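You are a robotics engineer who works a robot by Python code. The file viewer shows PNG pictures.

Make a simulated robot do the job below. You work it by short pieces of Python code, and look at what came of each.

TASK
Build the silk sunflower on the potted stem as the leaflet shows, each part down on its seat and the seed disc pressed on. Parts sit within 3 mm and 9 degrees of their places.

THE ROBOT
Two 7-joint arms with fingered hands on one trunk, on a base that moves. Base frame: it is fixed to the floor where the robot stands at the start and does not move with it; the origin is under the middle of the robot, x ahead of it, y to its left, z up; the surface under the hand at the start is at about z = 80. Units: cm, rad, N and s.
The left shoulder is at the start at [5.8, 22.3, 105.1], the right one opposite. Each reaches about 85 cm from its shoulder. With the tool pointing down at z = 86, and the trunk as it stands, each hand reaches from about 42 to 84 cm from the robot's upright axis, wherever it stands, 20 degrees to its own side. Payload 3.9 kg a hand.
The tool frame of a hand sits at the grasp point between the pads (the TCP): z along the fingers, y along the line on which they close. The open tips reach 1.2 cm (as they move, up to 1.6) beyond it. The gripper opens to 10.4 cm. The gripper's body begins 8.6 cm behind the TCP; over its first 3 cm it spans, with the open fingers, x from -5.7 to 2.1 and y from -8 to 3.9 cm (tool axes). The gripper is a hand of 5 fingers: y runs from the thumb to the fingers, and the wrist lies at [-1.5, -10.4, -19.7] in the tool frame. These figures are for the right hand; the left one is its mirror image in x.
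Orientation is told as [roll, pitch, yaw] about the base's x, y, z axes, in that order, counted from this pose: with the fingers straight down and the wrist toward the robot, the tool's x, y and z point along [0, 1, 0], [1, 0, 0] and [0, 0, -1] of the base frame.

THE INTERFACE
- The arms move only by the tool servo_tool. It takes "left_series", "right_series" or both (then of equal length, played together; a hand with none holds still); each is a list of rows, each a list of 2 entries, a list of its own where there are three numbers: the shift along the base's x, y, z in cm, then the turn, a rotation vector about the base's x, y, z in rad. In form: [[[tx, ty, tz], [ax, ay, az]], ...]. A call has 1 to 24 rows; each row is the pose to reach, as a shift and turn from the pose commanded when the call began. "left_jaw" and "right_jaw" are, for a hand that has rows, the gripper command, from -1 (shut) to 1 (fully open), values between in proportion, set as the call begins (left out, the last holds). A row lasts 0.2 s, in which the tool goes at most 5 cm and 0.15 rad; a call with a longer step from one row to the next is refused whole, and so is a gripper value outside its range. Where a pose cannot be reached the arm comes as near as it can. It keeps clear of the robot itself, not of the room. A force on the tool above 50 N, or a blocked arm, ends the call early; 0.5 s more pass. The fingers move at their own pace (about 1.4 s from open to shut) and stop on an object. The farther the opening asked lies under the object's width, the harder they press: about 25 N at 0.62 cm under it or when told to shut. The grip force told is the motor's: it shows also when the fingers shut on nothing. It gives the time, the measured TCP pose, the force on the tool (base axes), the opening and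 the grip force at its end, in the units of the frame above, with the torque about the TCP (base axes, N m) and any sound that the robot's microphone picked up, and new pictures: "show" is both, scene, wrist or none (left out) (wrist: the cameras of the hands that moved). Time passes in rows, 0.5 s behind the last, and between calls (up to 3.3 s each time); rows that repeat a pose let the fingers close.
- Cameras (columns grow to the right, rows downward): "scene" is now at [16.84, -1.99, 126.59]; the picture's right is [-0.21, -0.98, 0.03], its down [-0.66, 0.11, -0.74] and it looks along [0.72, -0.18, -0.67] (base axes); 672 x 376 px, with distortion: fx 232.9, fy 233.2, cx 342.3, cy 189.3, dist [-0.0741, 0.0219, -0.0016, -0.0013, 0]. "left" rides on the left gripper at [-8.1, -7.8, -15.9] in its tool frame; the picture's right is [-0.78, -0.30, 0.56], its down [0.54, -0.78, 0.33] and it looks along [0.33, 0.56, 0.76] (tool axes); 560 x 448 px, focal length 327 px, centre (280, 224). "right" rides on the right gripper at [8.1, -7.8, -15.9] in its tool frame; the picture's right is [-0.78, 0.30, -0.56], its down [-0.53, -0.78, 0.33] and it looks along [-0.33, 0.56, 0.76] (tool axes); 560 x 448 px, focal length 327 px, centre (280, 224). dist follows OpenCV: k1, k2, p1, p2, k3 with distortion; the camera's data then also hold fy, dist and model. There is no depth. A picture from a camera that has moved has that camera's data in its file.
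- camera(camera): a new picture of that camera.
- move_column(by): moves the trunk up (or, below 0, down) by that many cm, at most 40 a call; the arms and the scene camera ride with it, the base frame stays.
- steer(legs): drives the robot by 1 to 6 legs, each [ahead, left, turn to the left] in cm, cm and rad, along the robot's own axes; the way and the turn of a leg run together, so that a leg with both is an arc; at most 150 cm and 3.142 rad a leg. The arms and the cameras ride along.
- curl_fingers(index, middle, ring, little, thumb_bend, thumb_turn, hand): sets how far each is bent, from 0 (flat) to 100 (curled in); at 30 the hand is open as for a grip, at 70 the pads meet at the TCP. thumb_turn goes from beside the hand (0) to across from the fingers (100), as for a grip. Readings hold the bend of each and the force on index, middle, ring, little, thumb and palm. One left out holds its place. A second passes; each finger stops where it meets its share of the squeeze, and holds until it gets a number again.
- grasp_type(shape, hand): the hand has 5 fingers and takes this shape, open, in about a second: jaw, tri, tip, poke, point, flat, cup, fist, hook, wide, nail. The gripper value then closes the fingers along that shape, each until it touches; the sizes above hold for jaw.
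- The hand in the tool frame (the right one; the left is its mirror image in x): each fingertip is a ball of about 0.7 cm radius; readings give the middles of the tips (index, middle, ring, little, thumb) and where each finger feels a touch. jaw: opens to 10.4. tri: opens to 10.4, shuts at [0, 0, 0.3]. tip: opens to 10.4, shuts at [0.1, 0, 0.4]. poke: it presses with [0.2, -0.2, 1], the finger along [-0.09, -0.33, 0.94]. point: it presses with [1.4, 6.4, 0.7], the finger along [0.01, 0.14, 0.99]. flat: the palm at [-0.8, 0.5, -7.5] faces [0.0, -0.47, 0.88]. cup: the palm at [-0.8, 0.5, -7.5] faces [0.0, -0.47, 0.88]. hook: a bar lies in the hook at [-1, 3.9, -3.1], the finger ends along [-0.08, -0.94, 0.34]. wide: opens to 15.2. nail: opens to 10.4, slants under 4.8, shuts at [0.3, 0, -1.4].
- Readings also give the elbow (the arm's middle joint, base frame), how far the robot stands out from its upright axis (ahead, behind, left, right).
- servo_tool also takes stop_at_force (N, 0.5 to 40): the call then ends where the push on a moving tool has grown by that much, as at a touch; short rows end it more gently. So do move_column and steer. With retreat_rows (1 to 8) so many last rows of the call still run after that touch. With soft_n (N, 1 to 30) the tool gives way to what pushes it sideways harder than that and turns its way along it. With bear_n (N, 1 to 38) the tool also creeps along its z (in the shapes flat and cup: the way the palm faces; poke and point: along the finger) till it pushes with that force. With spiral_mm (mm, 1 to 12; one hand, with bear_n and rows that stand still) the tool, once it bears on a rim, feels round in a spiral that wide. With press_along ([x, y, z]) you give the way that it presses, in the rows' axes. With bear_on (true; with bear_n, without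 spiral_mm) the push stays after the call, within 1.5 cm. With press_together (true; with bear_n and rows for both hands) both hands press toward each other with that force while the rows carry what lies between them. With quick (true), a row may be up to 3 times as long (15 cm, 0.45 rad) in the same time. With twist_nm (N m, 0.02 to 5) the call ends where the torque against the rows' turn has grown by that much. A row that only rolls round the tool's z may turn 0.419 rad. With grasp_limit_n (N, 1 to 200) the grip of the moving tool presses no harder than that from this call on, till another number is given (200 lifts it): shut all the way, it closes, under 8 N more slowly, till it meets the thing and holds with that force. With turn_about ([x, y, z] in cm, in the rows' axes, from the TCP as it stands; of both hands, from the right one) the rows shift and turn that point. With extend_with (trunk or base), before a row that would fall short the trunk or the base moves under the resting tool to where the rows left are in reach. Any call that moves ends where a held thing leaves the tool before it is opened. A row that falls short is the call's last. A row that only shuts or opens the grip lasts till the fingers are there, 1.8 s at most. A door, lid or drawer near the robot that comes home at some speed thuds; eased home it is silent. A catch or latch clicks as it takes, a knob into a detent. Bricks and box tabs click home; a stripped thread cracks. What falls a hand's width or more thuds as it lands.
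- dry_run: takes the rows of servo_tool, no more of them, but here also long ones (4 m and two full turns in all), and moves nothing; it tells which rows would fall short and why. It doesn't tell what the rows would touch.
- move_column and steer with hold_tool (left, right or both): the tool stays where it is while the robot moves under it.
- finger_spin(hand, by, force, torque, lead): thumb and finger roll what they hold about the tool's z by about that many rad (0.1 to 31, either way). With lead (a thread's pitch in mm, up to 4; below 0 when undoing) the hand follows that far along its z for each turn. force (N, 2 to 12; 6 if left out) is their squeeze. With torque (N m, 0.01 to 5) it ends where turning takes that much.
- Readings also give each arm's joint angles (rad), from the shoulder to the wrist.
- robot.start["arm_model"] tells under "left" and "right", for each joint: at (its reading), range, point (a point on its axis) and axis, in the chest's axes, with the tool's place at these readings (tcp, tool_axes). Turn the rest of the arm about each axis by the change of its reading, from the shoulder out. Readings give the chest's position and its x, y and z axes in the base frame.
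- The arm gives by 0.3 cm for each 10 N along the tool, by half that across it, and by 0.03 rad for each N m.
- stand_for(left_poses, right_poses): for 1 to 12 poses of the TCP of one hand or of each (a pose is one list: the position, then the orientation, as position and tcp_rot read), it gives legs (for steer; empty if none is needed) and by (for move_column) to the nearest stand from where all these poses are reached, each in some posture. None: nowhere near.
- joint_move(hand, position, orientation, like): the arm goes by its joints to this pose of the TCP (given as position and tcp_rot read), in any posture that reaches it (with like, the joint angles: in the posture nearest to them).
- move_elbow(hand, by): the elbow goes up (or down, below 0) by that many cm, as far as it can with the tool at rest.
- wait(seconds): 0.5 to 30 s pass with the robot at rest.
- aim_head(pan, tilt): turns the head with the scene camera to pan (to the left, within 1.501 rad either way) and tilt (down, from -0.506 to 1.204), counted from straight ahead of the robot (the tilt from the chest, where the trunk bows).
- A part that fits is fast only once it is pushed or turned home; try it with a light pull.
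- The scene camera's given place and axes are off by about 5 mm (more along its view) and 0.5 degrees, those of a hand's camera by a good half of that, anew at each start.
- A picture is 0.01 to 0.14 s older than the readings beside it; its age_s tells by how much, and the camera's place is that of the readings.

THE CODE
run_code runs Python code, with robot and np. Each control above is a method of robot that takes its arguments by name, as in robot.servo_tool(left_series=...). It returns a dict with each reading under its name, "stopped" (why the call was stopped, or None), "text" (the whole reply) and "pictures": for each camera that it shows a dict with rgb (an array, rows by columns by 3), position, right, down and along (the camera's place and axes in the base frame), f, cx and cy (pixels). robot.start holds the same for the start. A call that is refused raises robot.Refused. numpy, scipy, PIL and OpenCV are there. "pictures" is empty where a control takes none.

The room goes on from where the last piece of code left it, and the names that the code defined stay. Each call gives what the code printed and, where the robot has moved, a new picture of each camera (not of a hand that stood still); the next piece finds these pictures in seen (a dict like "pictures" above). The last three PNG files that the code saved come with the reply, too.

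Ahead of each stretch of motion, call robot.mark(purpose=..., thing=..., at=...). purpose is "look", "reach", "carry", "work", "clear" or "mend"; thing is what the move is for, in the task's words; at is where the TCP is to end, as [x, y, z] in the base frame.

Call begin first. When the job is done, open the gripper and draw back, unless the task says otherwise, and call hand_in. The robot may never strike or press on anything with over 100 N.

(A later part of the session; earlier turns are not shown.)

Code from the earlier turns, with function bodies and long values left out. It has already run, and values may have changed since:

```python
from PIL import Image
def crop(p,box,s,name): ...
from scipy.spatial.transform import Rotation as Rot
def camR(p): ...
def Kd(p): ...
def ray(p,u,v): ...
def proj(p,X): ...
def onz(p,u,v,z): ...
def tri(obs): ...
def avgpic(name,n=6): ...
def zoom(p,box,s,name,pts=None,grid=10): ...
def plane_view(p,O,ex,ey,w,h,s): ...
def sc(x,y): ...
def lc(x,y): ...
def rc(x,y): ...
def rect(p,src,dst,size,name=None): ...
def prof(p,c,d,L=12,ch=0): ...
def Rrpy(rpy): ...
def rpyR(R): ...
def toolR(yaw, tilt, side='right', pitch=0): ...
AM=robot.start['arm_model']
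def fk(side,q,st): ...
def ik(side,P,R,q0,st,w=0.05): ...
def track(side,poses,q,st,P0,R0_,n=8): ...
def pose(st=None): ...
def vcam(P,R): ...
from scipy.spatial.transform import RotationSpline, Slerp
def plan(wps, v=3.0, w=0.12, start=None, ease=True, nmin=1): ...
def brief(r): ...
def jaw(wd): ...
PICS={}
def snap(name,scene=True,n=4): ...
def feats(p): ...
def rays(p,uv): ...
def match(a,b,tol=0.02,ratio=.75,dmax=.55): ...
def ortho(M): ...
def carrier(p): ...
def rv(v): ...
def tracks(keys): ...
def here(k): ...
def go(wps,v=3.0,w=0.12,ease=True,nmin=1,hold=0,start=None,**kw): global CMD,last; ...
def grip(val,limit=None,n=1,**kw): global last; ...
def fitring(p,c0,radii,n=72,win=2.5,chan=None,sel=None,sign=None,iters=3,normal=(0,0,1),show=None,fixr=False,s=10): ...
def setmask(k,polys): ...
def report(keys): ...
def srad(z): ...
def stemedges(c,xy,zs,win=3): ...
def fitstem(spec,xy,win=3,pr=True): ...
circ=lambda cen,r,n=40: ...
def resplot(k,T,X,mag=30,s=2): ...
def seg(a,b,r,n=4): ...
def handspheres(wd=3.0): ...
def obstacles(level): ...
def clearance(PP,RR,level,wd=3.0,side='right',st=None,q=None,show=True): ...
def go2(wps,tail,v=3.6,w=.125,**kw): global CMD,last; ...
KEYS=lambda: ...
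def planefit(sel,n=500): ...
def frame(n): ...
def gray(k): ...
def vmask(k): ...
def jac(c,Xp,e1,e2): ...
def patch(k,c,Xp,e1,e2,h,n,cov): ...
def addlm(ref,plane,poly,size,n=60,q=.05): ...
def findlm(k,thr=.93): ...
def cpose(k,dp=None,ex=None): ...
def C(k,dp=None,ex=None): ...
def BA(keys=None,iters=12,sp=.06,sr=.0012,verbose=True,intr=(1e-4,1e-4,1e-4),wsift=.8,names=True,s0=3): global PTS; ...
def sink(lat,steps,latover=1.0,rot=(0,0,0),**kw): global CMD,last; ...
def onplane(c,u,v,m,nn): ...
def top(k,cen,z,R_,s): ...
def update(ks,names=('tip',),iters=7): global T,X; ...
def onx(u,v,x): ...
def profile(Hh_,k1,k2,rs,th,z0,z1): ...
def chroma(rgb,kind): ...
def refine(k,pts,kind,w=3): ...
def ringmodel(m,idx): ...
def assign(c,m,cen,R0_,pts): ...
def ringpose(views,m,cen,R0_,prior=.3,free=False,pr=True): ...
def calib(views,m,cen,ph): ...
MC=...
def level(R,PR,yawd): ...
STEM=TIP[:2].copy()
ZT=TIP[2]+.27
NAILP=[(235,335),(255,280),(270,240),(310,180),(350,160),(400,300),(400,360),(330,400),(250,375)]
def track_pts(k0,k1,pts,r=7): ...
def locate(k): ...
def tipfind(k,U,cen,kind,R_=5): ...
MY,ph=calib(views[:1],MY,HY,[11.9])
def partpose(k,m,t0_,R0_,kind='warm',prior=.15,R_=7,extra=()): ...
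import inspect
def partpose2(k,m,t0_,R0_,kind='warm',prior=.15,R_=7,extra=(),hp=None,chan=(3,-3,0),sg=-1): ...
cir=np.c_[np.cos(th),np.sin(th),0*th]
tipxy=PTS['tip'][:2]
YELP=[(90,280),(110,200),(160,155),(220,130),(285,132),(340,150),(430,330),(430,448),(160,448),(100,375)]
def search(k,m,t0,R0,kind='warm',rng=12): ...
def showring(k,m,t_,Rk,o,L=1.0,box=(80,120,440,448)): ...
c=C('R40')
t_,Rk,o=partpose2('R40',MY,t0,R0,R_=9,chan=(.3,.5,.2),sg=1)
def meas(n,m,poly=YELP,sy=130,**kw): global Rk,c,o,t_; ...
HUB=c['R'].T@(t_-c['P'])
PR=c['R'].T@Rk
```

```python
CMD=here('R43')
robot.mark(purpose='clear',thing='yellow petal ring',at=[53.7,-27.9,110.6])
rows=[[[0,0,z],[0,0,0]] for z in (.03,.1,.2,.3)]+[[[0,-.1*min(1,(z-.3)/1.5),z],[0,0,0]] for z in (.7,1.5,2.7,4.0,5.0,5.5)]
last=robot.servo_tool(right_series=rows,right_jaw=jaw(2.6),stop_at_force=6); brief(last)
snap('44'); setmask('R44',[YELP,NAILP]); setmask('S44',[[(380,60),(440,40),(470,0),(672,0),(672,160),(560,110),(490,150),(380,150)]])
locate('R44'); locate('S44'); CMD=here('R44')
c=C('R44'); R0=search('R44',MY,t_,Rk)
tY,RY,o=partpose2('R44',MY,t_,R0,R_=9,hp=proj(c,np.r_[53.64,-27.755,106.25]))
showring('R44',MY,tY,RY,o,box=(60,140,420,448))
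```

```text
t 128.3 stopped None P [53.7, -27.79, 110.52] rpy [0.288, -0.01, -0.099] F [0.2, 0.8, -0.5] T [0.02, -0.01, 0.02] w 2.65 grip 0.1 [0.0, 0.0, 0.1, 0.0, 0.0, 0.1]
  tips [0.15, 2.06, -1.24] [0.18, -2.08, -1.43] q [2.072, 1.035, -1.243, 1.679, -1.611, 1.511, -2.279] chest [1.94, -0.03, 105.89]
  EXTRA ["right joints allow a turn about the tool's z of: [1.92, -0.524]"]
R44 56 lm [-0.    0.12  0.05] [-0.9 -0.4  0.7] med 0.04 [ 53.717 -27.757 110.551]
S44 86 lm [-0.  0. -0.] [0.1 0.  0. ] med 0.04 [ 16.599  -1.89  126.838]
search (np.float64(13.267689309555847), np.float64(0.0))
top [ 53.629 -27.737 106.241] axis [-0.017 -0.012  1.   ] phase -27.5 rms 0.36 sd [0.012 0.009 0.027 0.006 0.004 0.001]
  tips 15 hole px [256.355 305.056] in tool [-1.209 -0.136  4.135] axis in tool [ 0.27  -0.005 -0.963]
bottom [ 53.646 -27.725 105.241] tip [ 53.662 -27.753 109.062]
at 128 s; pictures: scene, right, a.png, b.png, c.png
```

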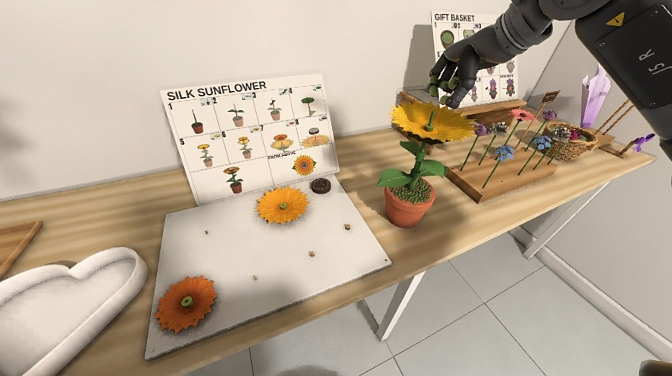

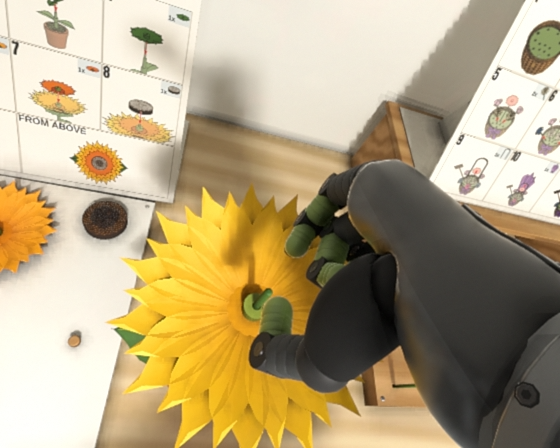

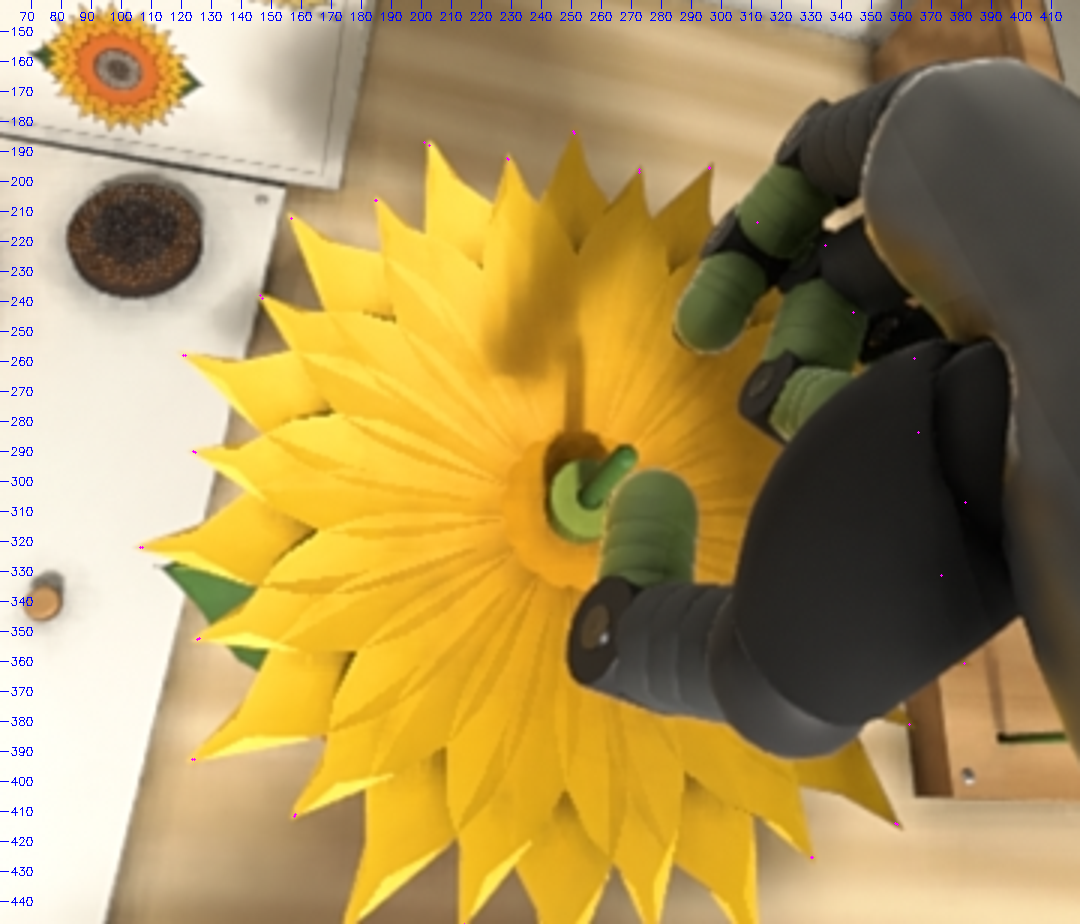

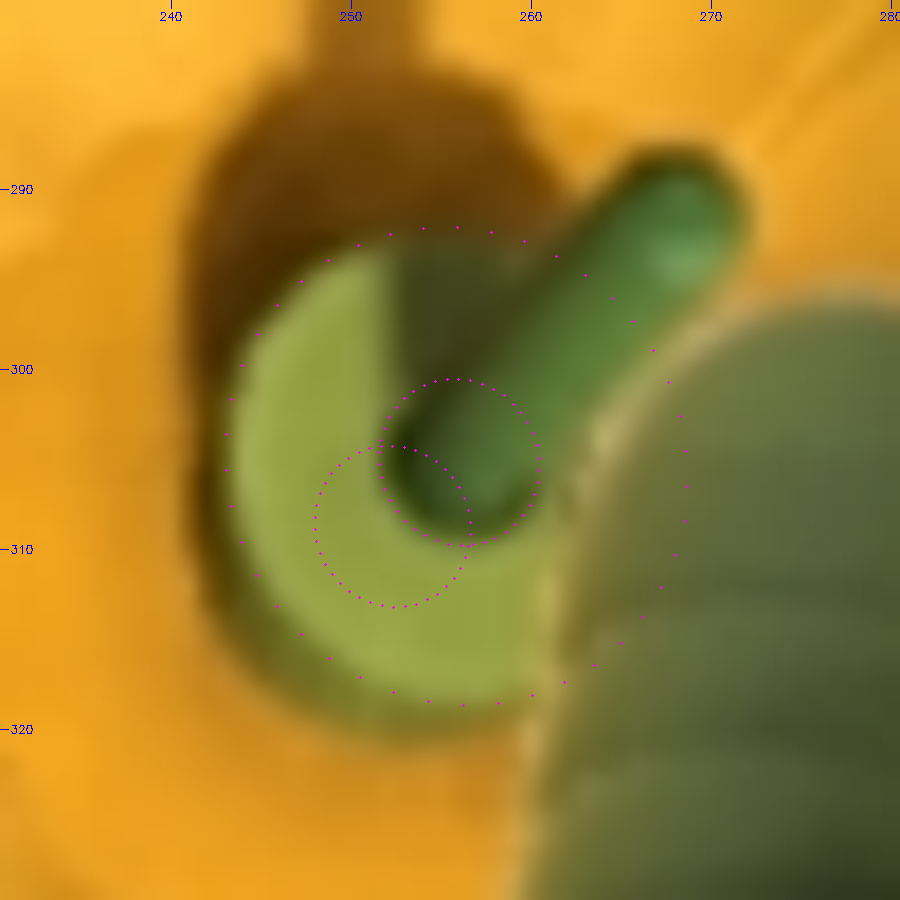

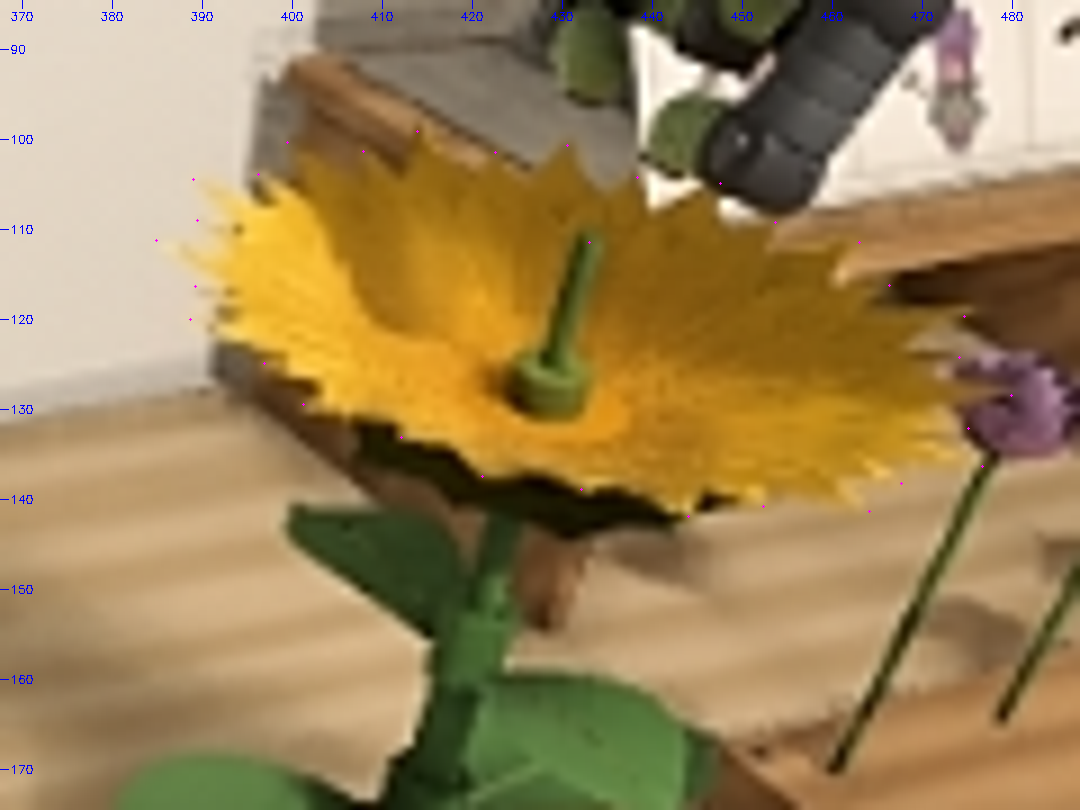

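```python
print([k for k in PICS]); print(MC, MY); print({k:np.round(v,2) for k,v in PTS.items()}); print(STEM)
s=C('S38')
ax=np.array([53.65,-27.755])
pts=np.vstack([proj(s,np.r_[ax,z]+cir*r_) for z,r_ in ((105.0,.92),(105.25,.92))])
zoom(PICS['S38'],(410,120,445,145),28,'a.png',pts=pts[:len(cir)],grid=5)
zoom(PICS['S38'],(410,120,445,145),28,'b.png',pts=pts[len(cir):],grid=5)
s=C('S44'); zoom(PICS['S44'],(410,115,445,140),28,'c.png',pts=proj(s,np.r_[ax,106.24]+cir*.92),grid=5)
```

```text
['S0', 'L0', 'R0', 'R1', 'S1', 'R2', 'S2', 'R3', 'S3', 'R4', 'S4', 'R5', 'S5', 'R6', 'S6', 'R7', 'S7', 'R8', 'S8', 'R9', 'S9', 'R10', 'R11', 'R12', 'R13', 'R14', 'S14', 'R15', 'S15', 'R16', 'S16', 'R17', 'S17', 'R18', 'S18', 'R19', 'R20', 'R21', 'R22', 'S22', 'R23', 'R24', 'R25', 'S25', 'R26', 'S26', 'R27', 'S27', 'R28', 'S28', 'R29', 'S29', 'R30', 'S30', 'R31', 'R32', 'R33', 'R34', 'R35', 'R36', 'R37', 'S37', 'R38', 'S38', 'R39', 'S39', 'R40', 'S40', 'R41', 'S41', 'R42', 'S42', 'R43', 'S43', 'R44', 'S44']
{'n': 6, 'r1': np.float64(4.970372573459993), 'r2': np.float64(4.674100239517946), 'h1': np.float64(-0.3304383539093768), 'h2': np.float64(-0.3829620634539005), 'L': 2.05} {'n': 15, 'r1': np.float64(9.039842351577473), 'r2': np.float64(8.318520991373767), 'h1': np.float64(1.6443350991170727), 'h2': np.float64(1.4870292859845025), 'L': 1.0}
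{'bighub': array([ 51.22, -11.96,  83.1 ]), 'smallhub': array([45.5 , -4.07, 83.12]), 'bigtipF': array([61.26, -9.76, 81.97]), 'bigtipN': array([ 41.11, -14.1 ,  81.58]), 'screwFR': array([ 72.12, -11.69,  81.08]), 'screwNR': array([ 40.82, -18.26,  81.11]), 'leafletframe': array([ 74.85, -13.91,  81.12]), 'traycorner': array([ 73.21, -12.46,  81.1 ]), 'orangehub': array([60.83,  3.31, 82.16]), 'yellowhub': array([55.42, 21.56, 82.23]), 'redhub': array([38.64, 21.66, 82.1 ]), 'tip': array([ 53.66, -27.75, 109.06]), 'sh3': array([ 53.72, -27.76, 102.66]), 'pegbig': array([ 51.23, -11.93,  81.78]), 'smalltipF': array([52.94, -2.5 , 81.76]), 'smalltipN': array([38.21, -5.57, 81.67]), 'pegsmall': array([45.19, -2.51, 81.88]), 'calyxhub': array([41.65,  9.51, 83.19]), 'bigL2': array([ 51.77, -17.53,  93.48])}
[ 53.65  -27.759]
at 128 s; pictures: a.png, b.png, c.png
```

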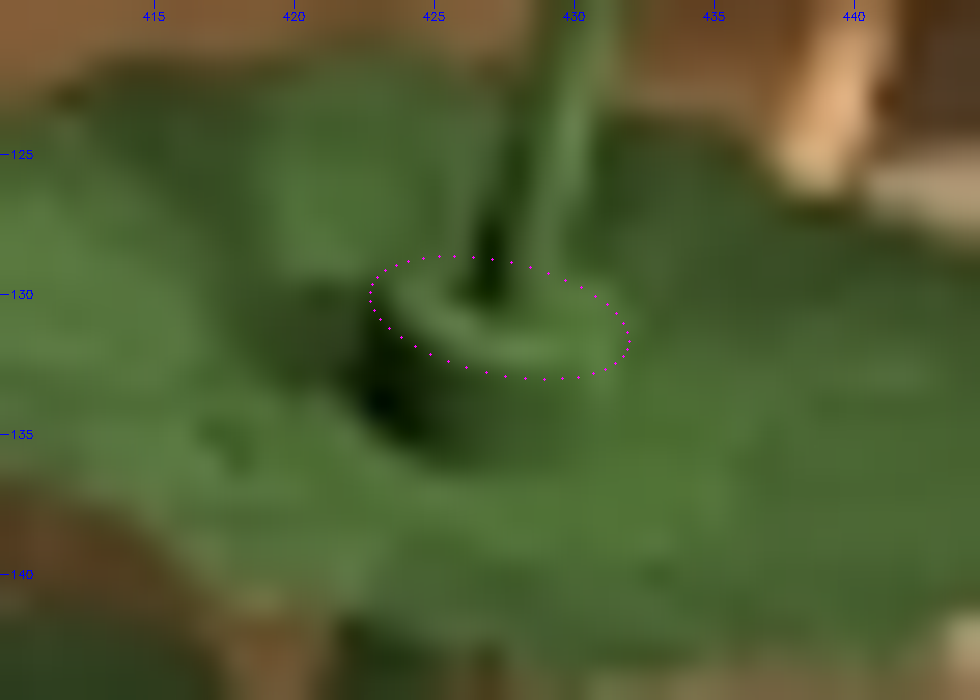

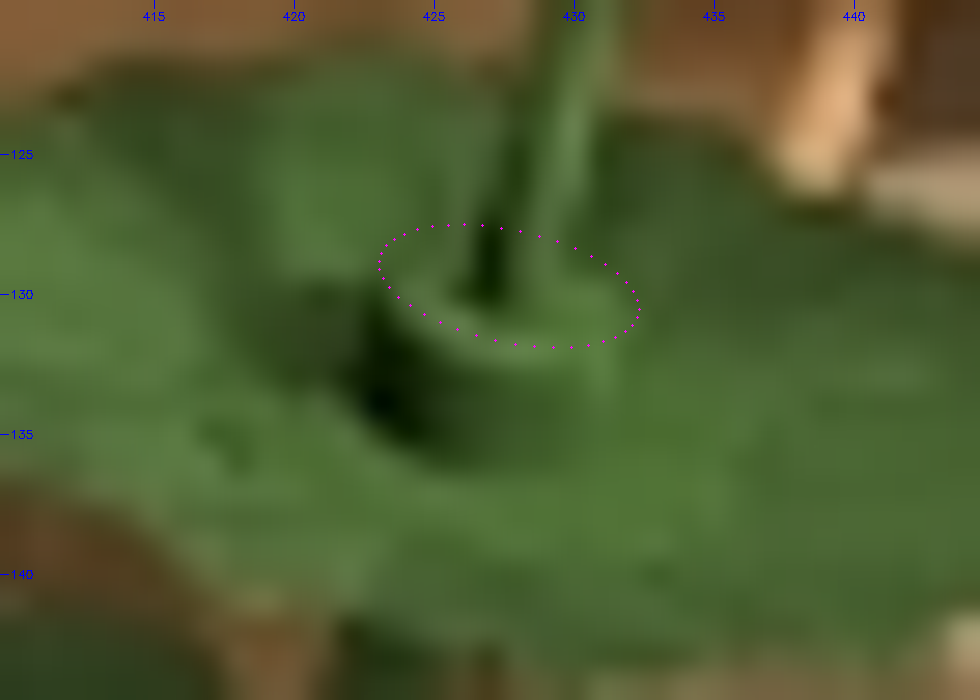

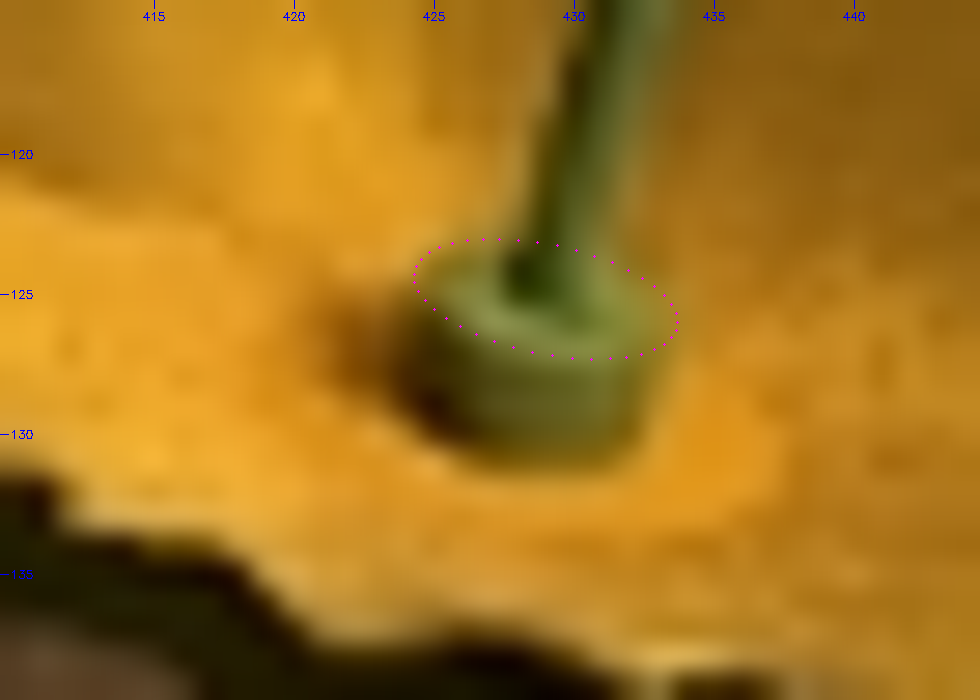

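```python
for nm in ('orangehub','redhub'):
    for k in PICS:
        if k[0]!='R': continue
        c=C(k); u=proj(c,PTS[nm]); d=(PTS[nm]-c['position'])@c['along']
        if d>0 and 0<u[0]<560 and 0<u[1]<448: print(nm,k,u.round(0),round(d,1),end=' | ')
    print()
```

```text
orangehub R4 [121. 199.] 54.2 | orangehub R5 [119. 184.] 50.3 | orangehub R6 [106. 146.] 43.9 | orangehub R7 [ 93. 111.] 39.0 | orangehub R8 [114. 106.] 40.1 | orangehub R9 [143. 136.] 27.1 | orangehub R10 [137. 111.] 25.0 | orangehub R11 [139. 127.] 26.3 | orangehub R12 [ 39. 157.] 21.3 | orangehub R13 [ 38. 156.] 21.3 | orangehub R18 [399. 187.] 33.7 | orangehub R19 [415. 175.] 31.9 | orangehub R20 [406. 178.] 32.4 | orangehub R21 [407. 178.] 32.4 | orangehub R22 [387. 185.] 34.1 | orangehub R23 [418. 171.] 31.6 | orangehub R24 [418. 171.] 31.4 | orangehub R25 [388. 187.] 34.3 | orangehub R39 [  1. 232.] 41.8 | 
redhub R18 [ 69. 219.] 20.0 | redhub R19 [ 67. 203.] 18.3 | redhub R20 [ 56. 189.] 17.2 | redhub R21 [ 57. 188.] 17.1 | redhub R22 [ 51. 191.] 17.6 | redhub R23 [ 60. 162.] 15.1 | redhub R24 [ 57. 161.] 14.9 | redhub R25 [ 56. 195.] 17.8 |
at 128 s; pictures: none, as the robot has not moved
```

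```python
def calring(nm,m,keys,it=3):
    cen=PTS[nm]; ph=[11.9]*len(keys)
    for i in range(it):
        V=[];K=[];P_=[]
        for k,p in zip(keys,ph):
            c=C(k); U=proj(c,cen+ringmodel(m,np.arange(2*m['n']))@rv([0,0,np.radians(p)]).T)
            o=tipfind(k,U,proj(c,cen+[0,0,m['h1']]),'warm',6 if i==0 else 4)
            if len(o)>3: V.append((c,o,cen)); K.append(k); P_.append(p)
        print([(k,len(v[1])) for k,v in zip(K,V)])
        m,ph=calib(V,m,cen,P_); keys=K
    return m,ph,V,K
MO,ph,V,K=calring('orangehub',dict(n=13,r1=7.2,r2=6.6,h1=.9,h2=.8,L=1.1),['R9','R10','R11','R12','R13','R18','R19','R23','R7','R8'])
c=C('R10'); zoom(PICS['R10'],(20,10,260,220),4,'a.png',pts=proj(c,PTS['orangehub']+ringmodel(MO,np.arange(26))@rv([0,0,np.radians(np.median(ph))]).T))
MR,ph2,V,K=calring('redhub',dict(n=11,r1=5.3,r2=4.9,h1=.1,h2=.05,L=1.1),['R18','R19','R20','R22','R23','R25'])
c=C('R18'); zoom(PICS['R18'],(0,120,190,320),5,'b.png',pts=proj(c,PTS['redhub']+ringmodel(MR,np.arange(22))@rv([0,0,np.radians(np.median(ph2))]).T))
```

```text
[('R9', 26), ('R10', 26), ('R11', 26), ('R12', 14), ('R13', 14), ('R18', 10), ('R19', 13), ('R23', 13), ('R7', 21), ('R8', 20)]
[ 7.214  6.711  0.632  0.51  11.949 11.928 11.951 12.041 11.519 11.934 11.459 12.547 12.096 12.17 ] rms 0.8166595157383735
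[('R9', 26), ('R10', 26), ('R11', 26), ('R12', 14), ('R13', 14), ('R18', 12), ('R19', 15), ('R23', 13), ('R7', 26), ('R8', 24)]
[ 7.216  6.7    0.632  0.516 11.942 11.927 11.948 12.024 11.483 11.924 11.433 12.55  12.12  12.151] rms 0.7951405655296706
[('R9', 26), ('R10', 26), ('R11', 26), ('R12', 14), ('R13', 14), ('R18', 12), ('R19', 15), ('R23', 13), ('R7', 26), ('R8', 24)]
[ 7.216  6.699  0.632  0.516 11.946 11.923 11.943 12.018 11.489 11.923 11.438 12.541 12.129 12.143] rms 0.7939851676340585
[('R18', 16), ('R19', 15), ('R20', 12), ('R22', 14), ('R23', 12), ('R25', 14)]
[ 5.545  5.173 -0.064 -0.098 11.95  12.284 11.59  11.819 11.367 11.87 ] rms 1.1630444693355109
[('R18', 15), ('R19', 13), ('R20', 14), ('R22', 14), ('R23', 11), ('R25', 14)]
[ 5.557  5.18  -0.072 -0.104 12.011 12.5   11.661 11.846 10.811 11.888] rms 1.0515532481610201
[('R18', 15), ('R19', 13), ('R20', 14), ('R22', 14), ('R23', 9), ('R25', 14)]
[ 5.551  5.179 -0.072 -0.102 12.005 12.485 11.659 11.851 10.797 11.884] rms 0.9728949150884021
at 128 s; pictures: a.png, b.png
```

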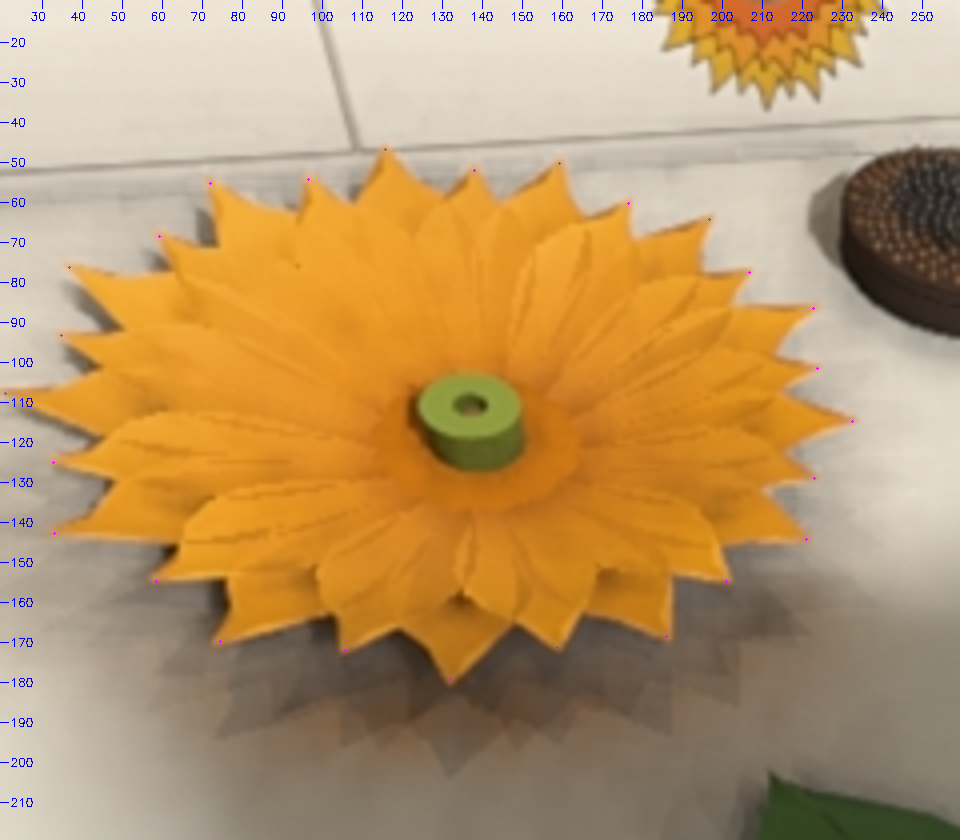

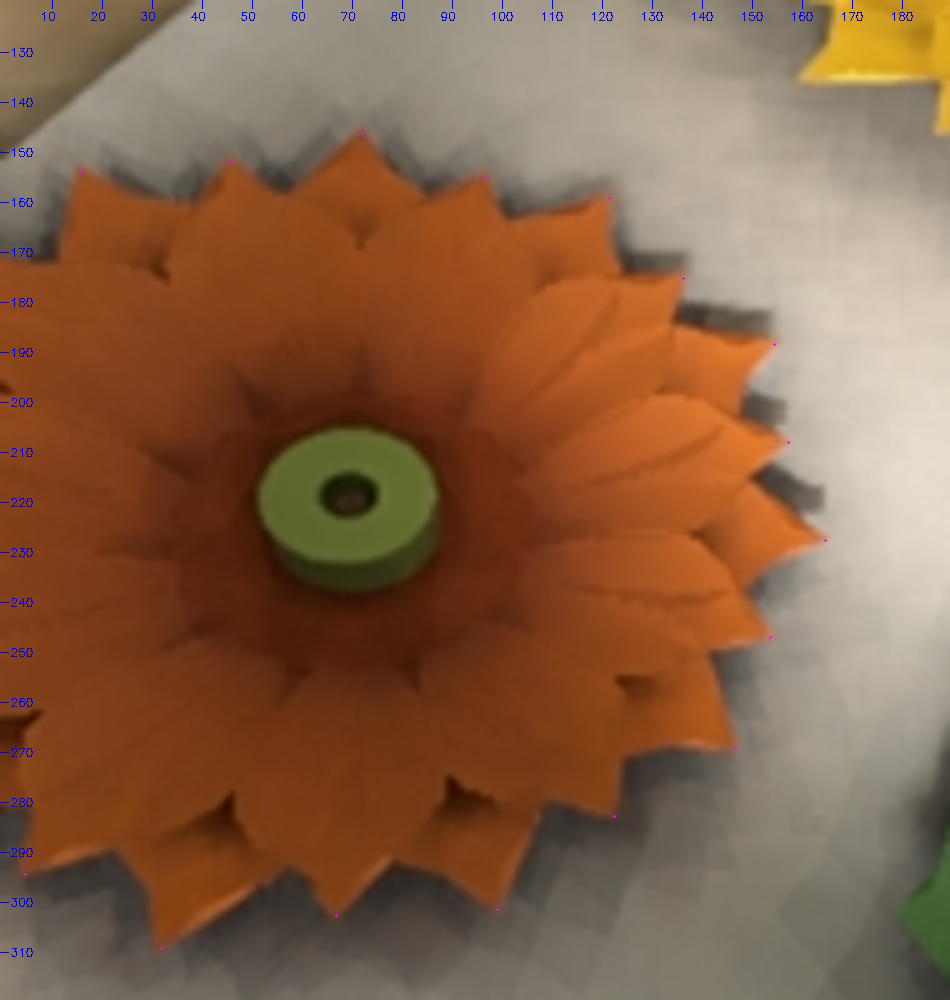

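```python
HO=PTS['orangehub'].copy()
Ro=toolR(-2,2.5); PC=np.array([.10,-.08,-1.45])
Pp=HO-Ro@PC; print('pinch',Pp)
sl=Slerp([0,1],Rot.from_matrix([CMD[1],Ro]))
wp=[(CMD[0]+[.3,3,1.6],sl(.1).as_matrix()),(np.array([56.5,-12,111.5]),sl(.5).as_matrix()),(np.array([60,.5,99]),sl(.9).as_matrix()),(Pp+[0,0,6.0],Ro)]
rows,PP,RR=plan(wp,4.0,.125,start=CMD); print(len(rows))
q=clearance(PP,RR,4,wd=2.6)
q=clearance([Pp+[0,0,3],Pp],[Ro,Ro],4,wd=1.8,q=q)
r=robot.dry_run(right_series=rows+[[(np.array(rows[-1][0])-[0,0,6]).tolist(),rows[-1][1]]]); print(r['text'])
```

```text
pinch [60.907  3.274 80.708]
15
[ 53.9 -25.9 111.8] [16. -1. -5.] hand 2.3 arm 13.3 ik 0.0 [ 2.1   0.97 -1.25  1.65 -1.62  1.54 -2.25] el [ 24. -48. 113.]
[ 54.2 -23.6 112.1] [15. -1. -5.] hand 3.9 arm 12.7 ik 0.0 [ 2.11  0.91 -1.26  1.65 -1.64  1.55 -2.21] el [ 25. -47. 114.]
[ 54.7 -20.6 112.1] [13. -1. -5.] hand 2.7 arm 12.0 ik 0.0 [ 2.12  0.84 -1.28  1.64 -1.66  1.56 -2.16] el [ 27. -45. 115.]
[ 55.3 -17.3 111.9] [12. -1. -4.] hand 2.7 arm 11.0 ik 0.0 [ 2.13  0.75 -1.3   1.62 -1.69  1.57 -2.11] el [ 29. -43. 116.]
[ 56.1 -13.9 111.7] [10. -0. -4.] hand 4.6 arm 10.2 ik 0.0 [ 2.14  0.65 -1.32  1.58 -1.72  1.58 -2.07] el [ 31. -41. 116.]
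[ 56.8 -10.8 111.2] [ 9. -0. -4.] hand 6.1 arm 9.3 ik 0.0 [ 2.14  0.56 -1.34  1.54 -1.74  1.58 -2.05] el [ 32. -38. 117.]
[ 57.6  -7.6 109.6] [ 8. -0. -3.] hand 7.1 arm 7.4 ik 0.0 [ 2.12  0.48 -1.37  1.51 -1.78  1.56 -2.01] el [ 33. -36. 117.]
[ 58.5  -4.6 106.9] [ 7. -0. -3.] hand 8.9 arm 5.5 ik 0.0 [ 2.09  0.4  -1.41  1.48 -1.82  1.53 -1.97] el [ 35. -33. 116.]
[ 59.2  -2.1 103.7] [ 6. -0. -3.] hand 10.9 arm 3.6 ik 0.0 [ 2.04  0.34 -1.45  1.46 -1.87  1.5  -1.93] el [ 36. -31. 115.]
[ 59.8  -0.1 100.4] [ 4. -0. -2.] hand 12.1 arm 1.9 ik 0.0 [ 2.    0.28 -1.49  1.45 -1.92  1.47 -1.9 ] el [ 36. -30. 114.]
[60.2  1.1 97.5] [ 4. -0. -2.] hand 13.0 arm 0.7 ik 0.0 [ 1.96  0.25 -1.52  1.44 -1.96  1.44 -1.88] el [ 37. -28. 113.]
[60.5  2.  94.5] [ 3. -0. -2.] hand 13.9 arm -0.2 ik 0.0 [ 1.92  0.23 -1.55  1.43 -2.    1.4  -1.85] el [ 37. -28. 111.]
[60.7  2.7 91.6] [ 3. -0. -2.] hand 14.0 arm -1.1 ik 0.0 [ 1.87  0.21 -1.58  1.42 -2.04  1.37 -1.82] el [ 38. -27. 110.]
[60.8  3.1 89. ] [ 3. -0. -2.] hand 14.2 arm -1.5 ik 0.0 [ 1.84  0.19 -1.61  1.42 -2.08  1.34 -1.8 ] el [ 38. -27. 109.]
[60.9  3.3 86.7] [ 3.  0. -2.] hand 14.5 arm -1.6 ik 0.0 [ 1.8   0.19 -1.63  1.41 -2.12  1.32 -1.78] el [ 38. -26. 107.]
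[60.9  3.3 83.7] [ 3.  0. -2.] hand 14.8 arm -1.4 ik 0.0 [ 1.76  0.19 -1.66  1.41 -2.16  1.28 -1.75] el [ 38. -26. 106.]
[60.9  3.3 80.7] [ 3.  0. -2.] hand 14.3 arm -0.7 ik 0.0 [ 1.71  0.18 -1.69  1.4  -2.21  1.24 -1.72] el [ 38. -26. 104.]
every row is in reach
right fingertips at the last pose, as now bent (base frame): [[63.0, 3.3, 82.1], [60.5, 2.1, 85.5], [60.1, 0.5, 86.2], [60.0, -0.6, 86.9], [58.8, 3.4, 82.3]]
at 128 s; pictures: scene
```

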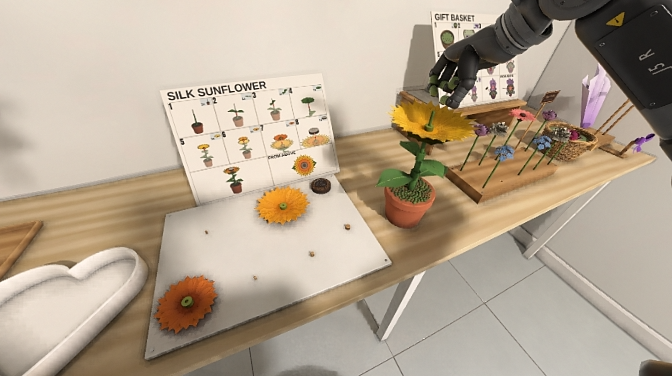

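```python
print({k:last[k] for k in last if 'elbow' in k or 'chest' in k})
def trial(target,yaw,tilt=2.5,st=None,via=None):
    R=toolR(yaw,tilt); sl=Slerp([0,1],Rot.from_matrix([CMD[1],R])); T=np.array(target,float)
    wp=[(CMD[0]+[.3,3,1.6],sl(.1).as_matrix()),(np.array([56.5,-12,111.5]) if via is None else via,sl(.5).as_matrix()),(np.r_[T[0]-.8,T[1]-1.5,99],sl(.9).as_matrix()),(T,R)]
    rows,PP,RR=plan(wp,4.0,.125,start=CMD); st=st or last
    q=np.array(last['right_joint angles']); O=obstacles(4); out=[]
    for P,R_ in zip(PP,RR):
        q,e=ik('right',P,R_,q,st,w=.3); J=fk('right',q,st)[2]; A=np.array(seg(J[5],J[3],5.8,8)+seg(J[3],J[1],7.5,8))
        out.append(((np.linalg.norm(A[:,None,:3]-O[None,:,:3],axis=2)-A[:,None,3]-O[None,:,3]).min(),e))
    out=np.array(out); print(T.round(0),yaw,'min arm',out[:,0].min().round(1),'end',out[-1,0].round(1),'ik',out[:,1].max().round(2),'q',q.round(2),'el',J[3].round(0),'wr',J[5].round(0))
for y in (-2,-20,-35,-50,-65,-80): trial(Pp,y)
for y in (-20,-35,-50,-65,-80): trial([67.2,-7.7,82],y)
for y in (20,-2,-20,-35): trial([38.6,21.7,80.7],y)
```

```text
{'left_elbow': [18.25, 51.22, 113.96], 'right_elbow': [22.87, -49.55, 112.05], 'chest position': [1.94, -0.03, 105.89], 'chest axes': [[0.9863, 0.0, -0.1652], [0.0, 1.0, -0.0003], [0.1652, 0.0003, 0.9863]]}
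[61.  3. 81.] -2 min arm -1.6 end -0.7 ik 0.0 q [ 1.71  0.18 -1.69  1.4  -2.21  1.24 -1.72] el [ 38. -26. 104.] wr [ 50.   1. 100.]
[61.  3. 81.] -20 min arm -1.2 end -0.6 ik 0.0 q [ 1.74  0.08 -1.74  1.31 -2.18  1.41 -1.44] el [ 38. -23. 105.] wr [ 50.   5. 100.]
[61.  3. 81.] -35 min arm -0.2 end 0.6 ik 0.0 q [ 1.74 -0.02 -1.76  1.19 -2.13  1.55 -1.25] el [ 38. -20. 105.] wr [ 51.   7. 100.]
[61.  3. 81.] -50 min arm 1.6 end 2.6 ik 0.0 q [ 1.74 -0.12 -1.76  1.03 -2.07  1.66 -1.1 ] el [ 38. -16. 105.] wr [ 52.  10. 100.]
[61.  3. 81.] -65 min arm 4.0 end 5.7 ik 0.0 q [ 1.72 -0.23 -1.76  0.8  -2.01  1.76 -0.98] el [ 37. -13. 104.] wr [ 54.  12. 100.]
[61.  3. 81.] -80 min arm 6.5 end 10.4 ik 0.13 q [ 1.67 -0.38 -1.67  0.47 -2.07  1.84 -0.93] el [ 35.  -8. 103.] wr [ 57.  13. 100.]
[67. -8. 82.] -20 min arm -4.1 end -1.5 ik 0.0 q [ 1.72  0.29 -1.68  1.25 -2.18  1.29 -1.7 ] el [ 38. -30. 105.] wr [ 57.  -6. 102.]
[67. -8. 82.] -35 min arm -3.1 end -1.2 ik 0.0 q [ 1.74  0.2  -1.71  1.15 -2.16  1.43 -1.48] el [ 38. -27. 105.] wr [ 57.  -4. 102.]
[67. -8. 82.] -50 min arm -1.6 end -0.8 ik 0.0 q [ 1.74  0.1  -1.73  1.   -2.12  1.56 -1.31] el [ 38. -23. 105.] wr [ 59.  -1. 102.]
[67. -8. 82.] -65 min arm -0.4 end 0.8 ik 0.0 q [ 1.73 -0.02 -1.73  0.79 -2.07  1.66 -1.18] el [ 38. -20. 105.] wr [ 61.   1. 102.]
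[67. -8. 82.] -80 min arm 2.1 end 5.1 ik 0.0 q [ 1.71 -0.21 -1.74  0.41 -2.03  1.72 -1.14] el [ 37. -14. 104.] wr [ 63.   2. 102.]
[39. 22. 81.] 20 min arm 5.6 end 5.7 ik 0.0 q [ 1.84 -0.25 -1.81  1.67 -2.16  1.3  -1.4 ] el [ 37. -12. 108.] wr [ 30.  16. 100.]
[39. 22. 81.] -2 min arm 7.0 end 9.7 ik 0.0 q [ 1.88 -0.38 -1.83  1.55 -2.04  1.49 -1.08] el [ 35.  -8. 109.] wr [ 28.  20. 100.]
[39. 22. 81.] -20 min arm 7.5 end 11.9 ik 1.41 q [ 1.52 -0.38 -1.57  1.47 -2.35  1.92 -1.06] el [35. -8. 99.] wr [ 28.  21. 100.]
[39. 22. 81.] -35 min arm 7.8 end 11.9 ik 3.43 q [ 1.54 -0.38 -1.58  1.44 -2.25  1.99 -0.83] el [ 35.  -8. 100.] wr [ 29.  22. 101.]
at 128 s; pictures: none, as the robot has not moved
```

```python
print([l for l in last['text'].split('\n') if 'stand' in l or 'base' in l][:6])
def shifted(dx,dy,dz=0):
    st=dict(last); st['chest position']=(np.array(last['chest position'])+[dx,dy,dz]).tolist(); return st
def trial2(target,yaw,st,sh,tilt=2.5):
    R=toolR(yaw,tilt); T=np.array(target,float); S=(CMD[0]+sh,CMD[1]); sl=Slerp([0,1],Rot.from_matrix([CMD[1],R]))
    wp=[(np.r_[T[:2]*.8+S[0][:2]*.2,101],sl(.8).as_matrix()),(T,R)]
    rows,PP,RR=plan(wp,4.0,.125,start=S); n=len(PP)
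    Rs=toolR(-9,2.5); sl=Slerp([0,1],Rot.from_matrix([R,Rs]))
    rows,P2,R2=plan([(T+[0,0,8],sl(.1).as_matrix()),(np.array([55,-10,111.5]),sl(.7).as_matrix()),(np.array([53.7,-27.7,112]),Rs),(np.array([53.7,-27.7,106]),Rs)],4,.125,start=(T,R))
    q=np.array(last['right_joint angles']); O=obstacles(4); out=[]; Q=[]
    for P,R_ in zip(np.vstack([PP,P2]),np.concatenate([RR,R2])):
        q,e=ik('right',P,R_,q,st,w=.3); J=fk('right',q,st)[2]; A=np.array(seg(J[5],J[3],5.8,8)+seg(J[3],J[1],7.5,8)); Q.append((q,J))
        out.append(((np.linalg.norm(A[:,None,:3]-O[None,:,:3],axis=2)-A[:,None,3]-O[None,:,3]).min(),e))
    out=np.array(out); print('  ',T.round(0),yaw,'min arm',out[:,0].min().round(1),'ik',out[:,1].max().round(2),'q',Q[n-1][0].round(2),'el',Q[n-1][1][3].round(0),'| stem q',q.round(2))
print(np.array(AM['right']['range']).round(2).tolist())
for dx,dy in ((-4,12),(-4,18),(-5,24)):
    print(dx,dy); st=shifted(dx,dy); sh=np.array([dx,dy,0])
    for T,y in ((Pp,-2),(Pp,-29),([67.2,-7.7,82],-9),([67.2,-7.7,82],-35),([38.6,21.7,80.7],15),([38.6,21.7,80.7],-17)): trial2(T,y,st,sh)
```

```text
['stands out: [59.9, 42.3, 58.2, 56.8]']
[[-1.15, 2.97], [-0.4, 2.57], [-2.57, 2.57], [0.03, 2.51], [-2.86, 2.86], [-2.01, 2.01], [-3.0, 3.0]]
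-4 12
   [61.  3. 81.] -2 min arm 4.6 ik 0.0 q [ 1.66  0.45 -1.61  1.42 -2.2   1.15 -1.96] el [ 32. -23. 103.] | stem q [ 2.05  1.07 -1.37  1.47 -1.77  1.49 -2.59]
   [61.  3. 81.] -29 min arm 5.0 ik 0.0 q [ 1.7   0.31 -1.68  1.34 -2.22  1.41 -1.5 ] el [ 33. -18. 104.] | stem q [ 2.06  1.07 -1.38  1.47 -1.77  1.49 -2.59]
   [67. -8. 82.] -9 min arm -0.9 ik 0.0 q [ 1.66  0.52 -1.56  1.15 -2.1   1.06 -2.2 ] el [ 31. -25. 103.] | stem q [ 2.05  1.07 -1.37  1.47 -1.77  1.49 -2.59]
   [67. -8. 82.] -35 min arm 1.7 ik 0.0 q [ 1.7   0.4  -1.63  1.08 -2.19  1.3  -1.72] el [ 33. -21. 104.] | stem q [ 2.05  1.07 -1.37  1.47 -1.77  1.49 -2.59]
   [39. 22. 81.] 15 min arm 6.7 ik 0.0 q [ 1.75  0.13 -1.75  1.95 -2.28  1.39 -1.45] el [ 34. -13. 106.] | stem q [ 2.05  1.07 -1.37  1.47 -1.77  1.49 -2.59]
   [39. 22. 81.] -17 min arm 10.0 ik 0.0 q [ 1.82 -0.06 -1.8   1.8  -2.09  1.66 -0.93] el [ 34.  -6. 108.] | stem q [ 2.09  1.07 -1.42  1.47 -1.75  1.47 -2.59]
-4 18
   [61.  3. 81.] -2 min arm 6.5 ik 0.0 q [ 1.64  0.59 -1.58  1.48 -2.18  1.11 -2.05] el [ 30. -21. 103.] | stem q [ 2.05  1.11 -1.36  1.33 -1.75  1.47 -2.77]
   [61.  3. 81.] -29 min arm 7.1 ik 0.0 q [ 1.69  0.47 -1.66  1.42 -2.24  1.38 -1.56] el [ 32. -17. 104.] | stem q [ 2.05  1.11 -1.37  1.33 -1.75  1.46 -2.77]
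   [67. -8. 82.] -9 min arm 0.8 ik 0.0 q [ 1.65  0.62 -1.53  1.15 -2.06  1.02 -2.32] el [ 29. -22. 103.] | stem q [ 2.05  1.11 -1.36  1.33 -1.75  1.47 -2.77]
   [67. -8. 82.] -35 min arm 3.4 ik 0.0 q [ 1.69  0.52 -1.61  1.1  -2.19  1.26 -1.8 ] el [ 31. -19. 104.] | stem q [ 2.05  1.11 -1.36  1.33 -1.75  1.46 -2.77]
   [39. 22. 81.] 15 min arm 7.7 ik 0.0 q [ 1.72  0.33 -1.73  2.1  -2.32  1.4  -1.51] el [ 33. -13. 104.] | stem q [ 2.05  1.11 -1.35  1.33 -1.75  1.47 -2.77]
   [39. 22. 81.] -17 min arm 9.9 ik 0.0 q [ 1.8   0.12 -1.79  1.99 -2.15  1.69 -0.94] el [ 34.  -6. 107.] | stem q [ 2.08  1.12 -1.4   1.33 -1.73  1.45 -2.77]
-5 24
   [61.  3. 81.] -2 min arm 9.1 ik 0.92 q [ 1.62  0.7  -1.55  1.44 -2.13  1.05 -2.2 ] el [ 27. -18. 102.] | stem q [ 2.27  1.09 -1.71  1.1  -1.57  1.33 -2.97]
   [61.  3. 81.] -29 min arm 10.5 ik 0.92 q [ 1.67  0.59 -1.63  1.42 -2.25  1.32 -1.67] el [ 29. -15. 103.] | stem q [ 2.27  1.09 -1.71  1.1  -1.57  1.33 -2.97]
   [67. -8. 82.] -9 min arm 2.3 ik 0.95 q [ 1.63  0.67 -1.49  1.02 -1.97  0.97 -2.51] el [ 27. -17. 103.] | stem q [ 2.27  1.09 -1.71  1.1  -1.57  1.33 -2.97]
   [67. -8. 82.] -35 min arm 5.4 ik 0.85 q [ 1.68  0.58 -1.59  1.02 -2.16  1.18 -1.94] el [ 29. -15. 104.] | stem q [ 2.27  1.09 -1.71  1.1  -1.57  1.33 -2.97]
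   [39. 22. 81.] 15 min arm 10.5 ik 1.1 q [ 1.67  0.54 -1.68  2.19 -2.34  1.36 -1.64] el [ 30. -13. 103.] | stem q [ 2.27  1.09 -1.71  1.1  -1.57  1.33 -2.97]
   [39. 22. 81.] -17 min arm 10.5 ik 0.88 q [ 1.77  0.33 -1.78  2.11 -2.22  1.69 -1.02] el [ 32.  -7. 106.] | stem q [ 2.27  1.09 -1.71  1.1  -1.57  1.33 -2.97]
at 128 s; pictures: none, as the robot has not moved
```

```python
s=C('S44')
im=PICS['S44']['rgb'].astype(np.uint8)
Image.fromarray(im).resize((1344,752),Image.BICUBIC).save('a.png')
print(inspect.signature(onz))
for nm,u,z in (('leg foot',(383,341),0),('leg2 foot',(531,252),0),('edge',(150,372),80),('edge',(420,268),80),('edge',(655,160),80),('blob',(335,368),0),('blob',(335,368),30),('wall-table',(0,200),80)): print(nm,onz(s,u,z))
print([l for l in robot.start['text'].split('\n') if 'stand' in l or 'head' in l])
print([l for l in last['text'].split('\n') if 'head' in l or 'robot' in l or 'column' in l]); print(list(last.keys()))
l=robot.camera(camera='left'); Image.fromarray(l['pictures']['left']['rgb']).save('b.png')
```

```text
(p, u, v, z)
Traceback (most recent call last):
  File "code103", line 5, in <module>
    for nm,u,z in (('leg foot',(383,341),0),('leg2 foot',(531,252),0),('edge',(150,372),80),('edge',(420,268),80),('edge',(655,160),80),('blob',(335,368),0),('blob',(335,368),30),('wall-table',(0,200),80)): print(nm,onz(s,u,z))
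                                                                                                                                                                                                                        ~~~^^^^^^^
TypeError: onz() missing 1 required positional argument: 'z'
at 128 s; pictures: a.png
```

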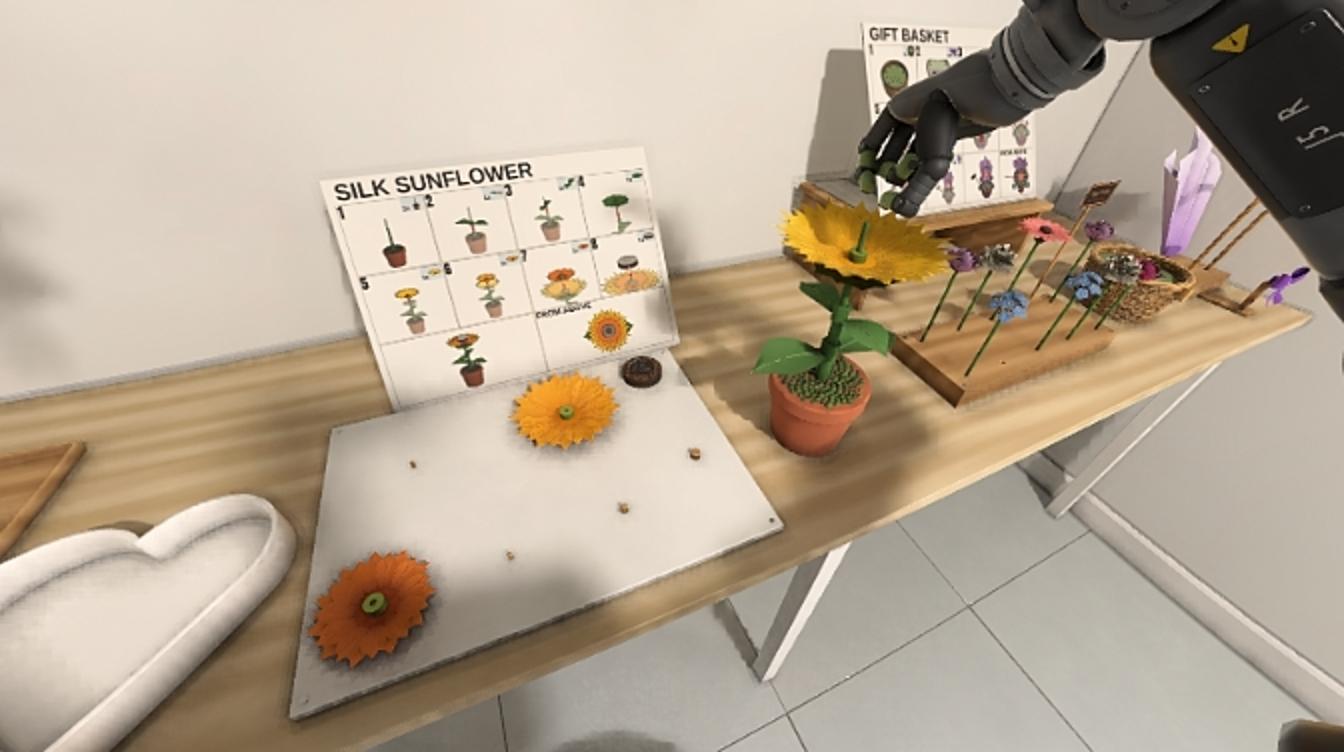

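```python
for nm,u,z in (('leg foot',(383,341),0),('leg2 foot',(531,260),0),('edge',(190,372),80),('edge',(420,268),80),('edge',(655,160),80),('blob',(335,368),0),('wall-table',(0,200),80),('corner',(300,375),0)): print(nm,onz(s,u[0],u[1],z))
print([l for l in robot.start['text'].split('\n') if 'stand' in l or 'head' in l])
print(list(last.keys()))
l=robot.camera(camera='left'); Image.fromarray(l['pictures']['left']['rgb']).save('b.png'); print(l['pictures']['left']['position'],l['pictures']['left']['along'])
Image.fromarray(PICS['S0']['rgb'].astype(np.uint8)).resize((1008,564)).save('a.png')
```

```text
leg foot [ 42.612 -32.242   0.   ]
leg2 foot [  64.583 -143.408    0.   ]
edge [27.493 19.339 80.   ]
edge [ 37.897 -25.602  80.   ]
edge [  62.05  -145.839   80.   ]
blob [36.644 -7.499  0.   ]
wall-table [77.585 79.39  80.   ]
corner [37.128  8.019  0.   ]
['robot x, y, heading: [-0.24, -0.44, 0.005]', 'stands out: [61.5, 42.3, 48.2, 54.5]', 'head pan, tilt: [-0.209, 0.564]']
['stopped', 'text', 'time', 'left_position', 'left_tcp_rot', 'left_wrist_force', 'left_ft_torque', 'left_gripper_width', 'left_finger_force', 'left_shape', 'left_bend', 'left_finger forces', 'left_fingertips', 'left_joint angles', 'left_elbow', 'right_position', 'right_tcp_rot', 'right_wrist_force', 'right_ft_torque', 'right_gripper_width', 'right_finger_force', 'right_shape', 'right_bend', 'right_finger forces', 'right_fingertips', 'right_joint angles', 'right_elbow', "right joints allow a turn about the tool's z of", 'trunk travel left (down, up)', 'robot x, y, heading', 'stands out', 'chest position', 'chest axes', 'head pan, tilt', 'pictures']
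[ 40.58  32.68 132.68] [ 0.455  0.458 -0.764]
at 128 s; pictures: b.png, a.png
```

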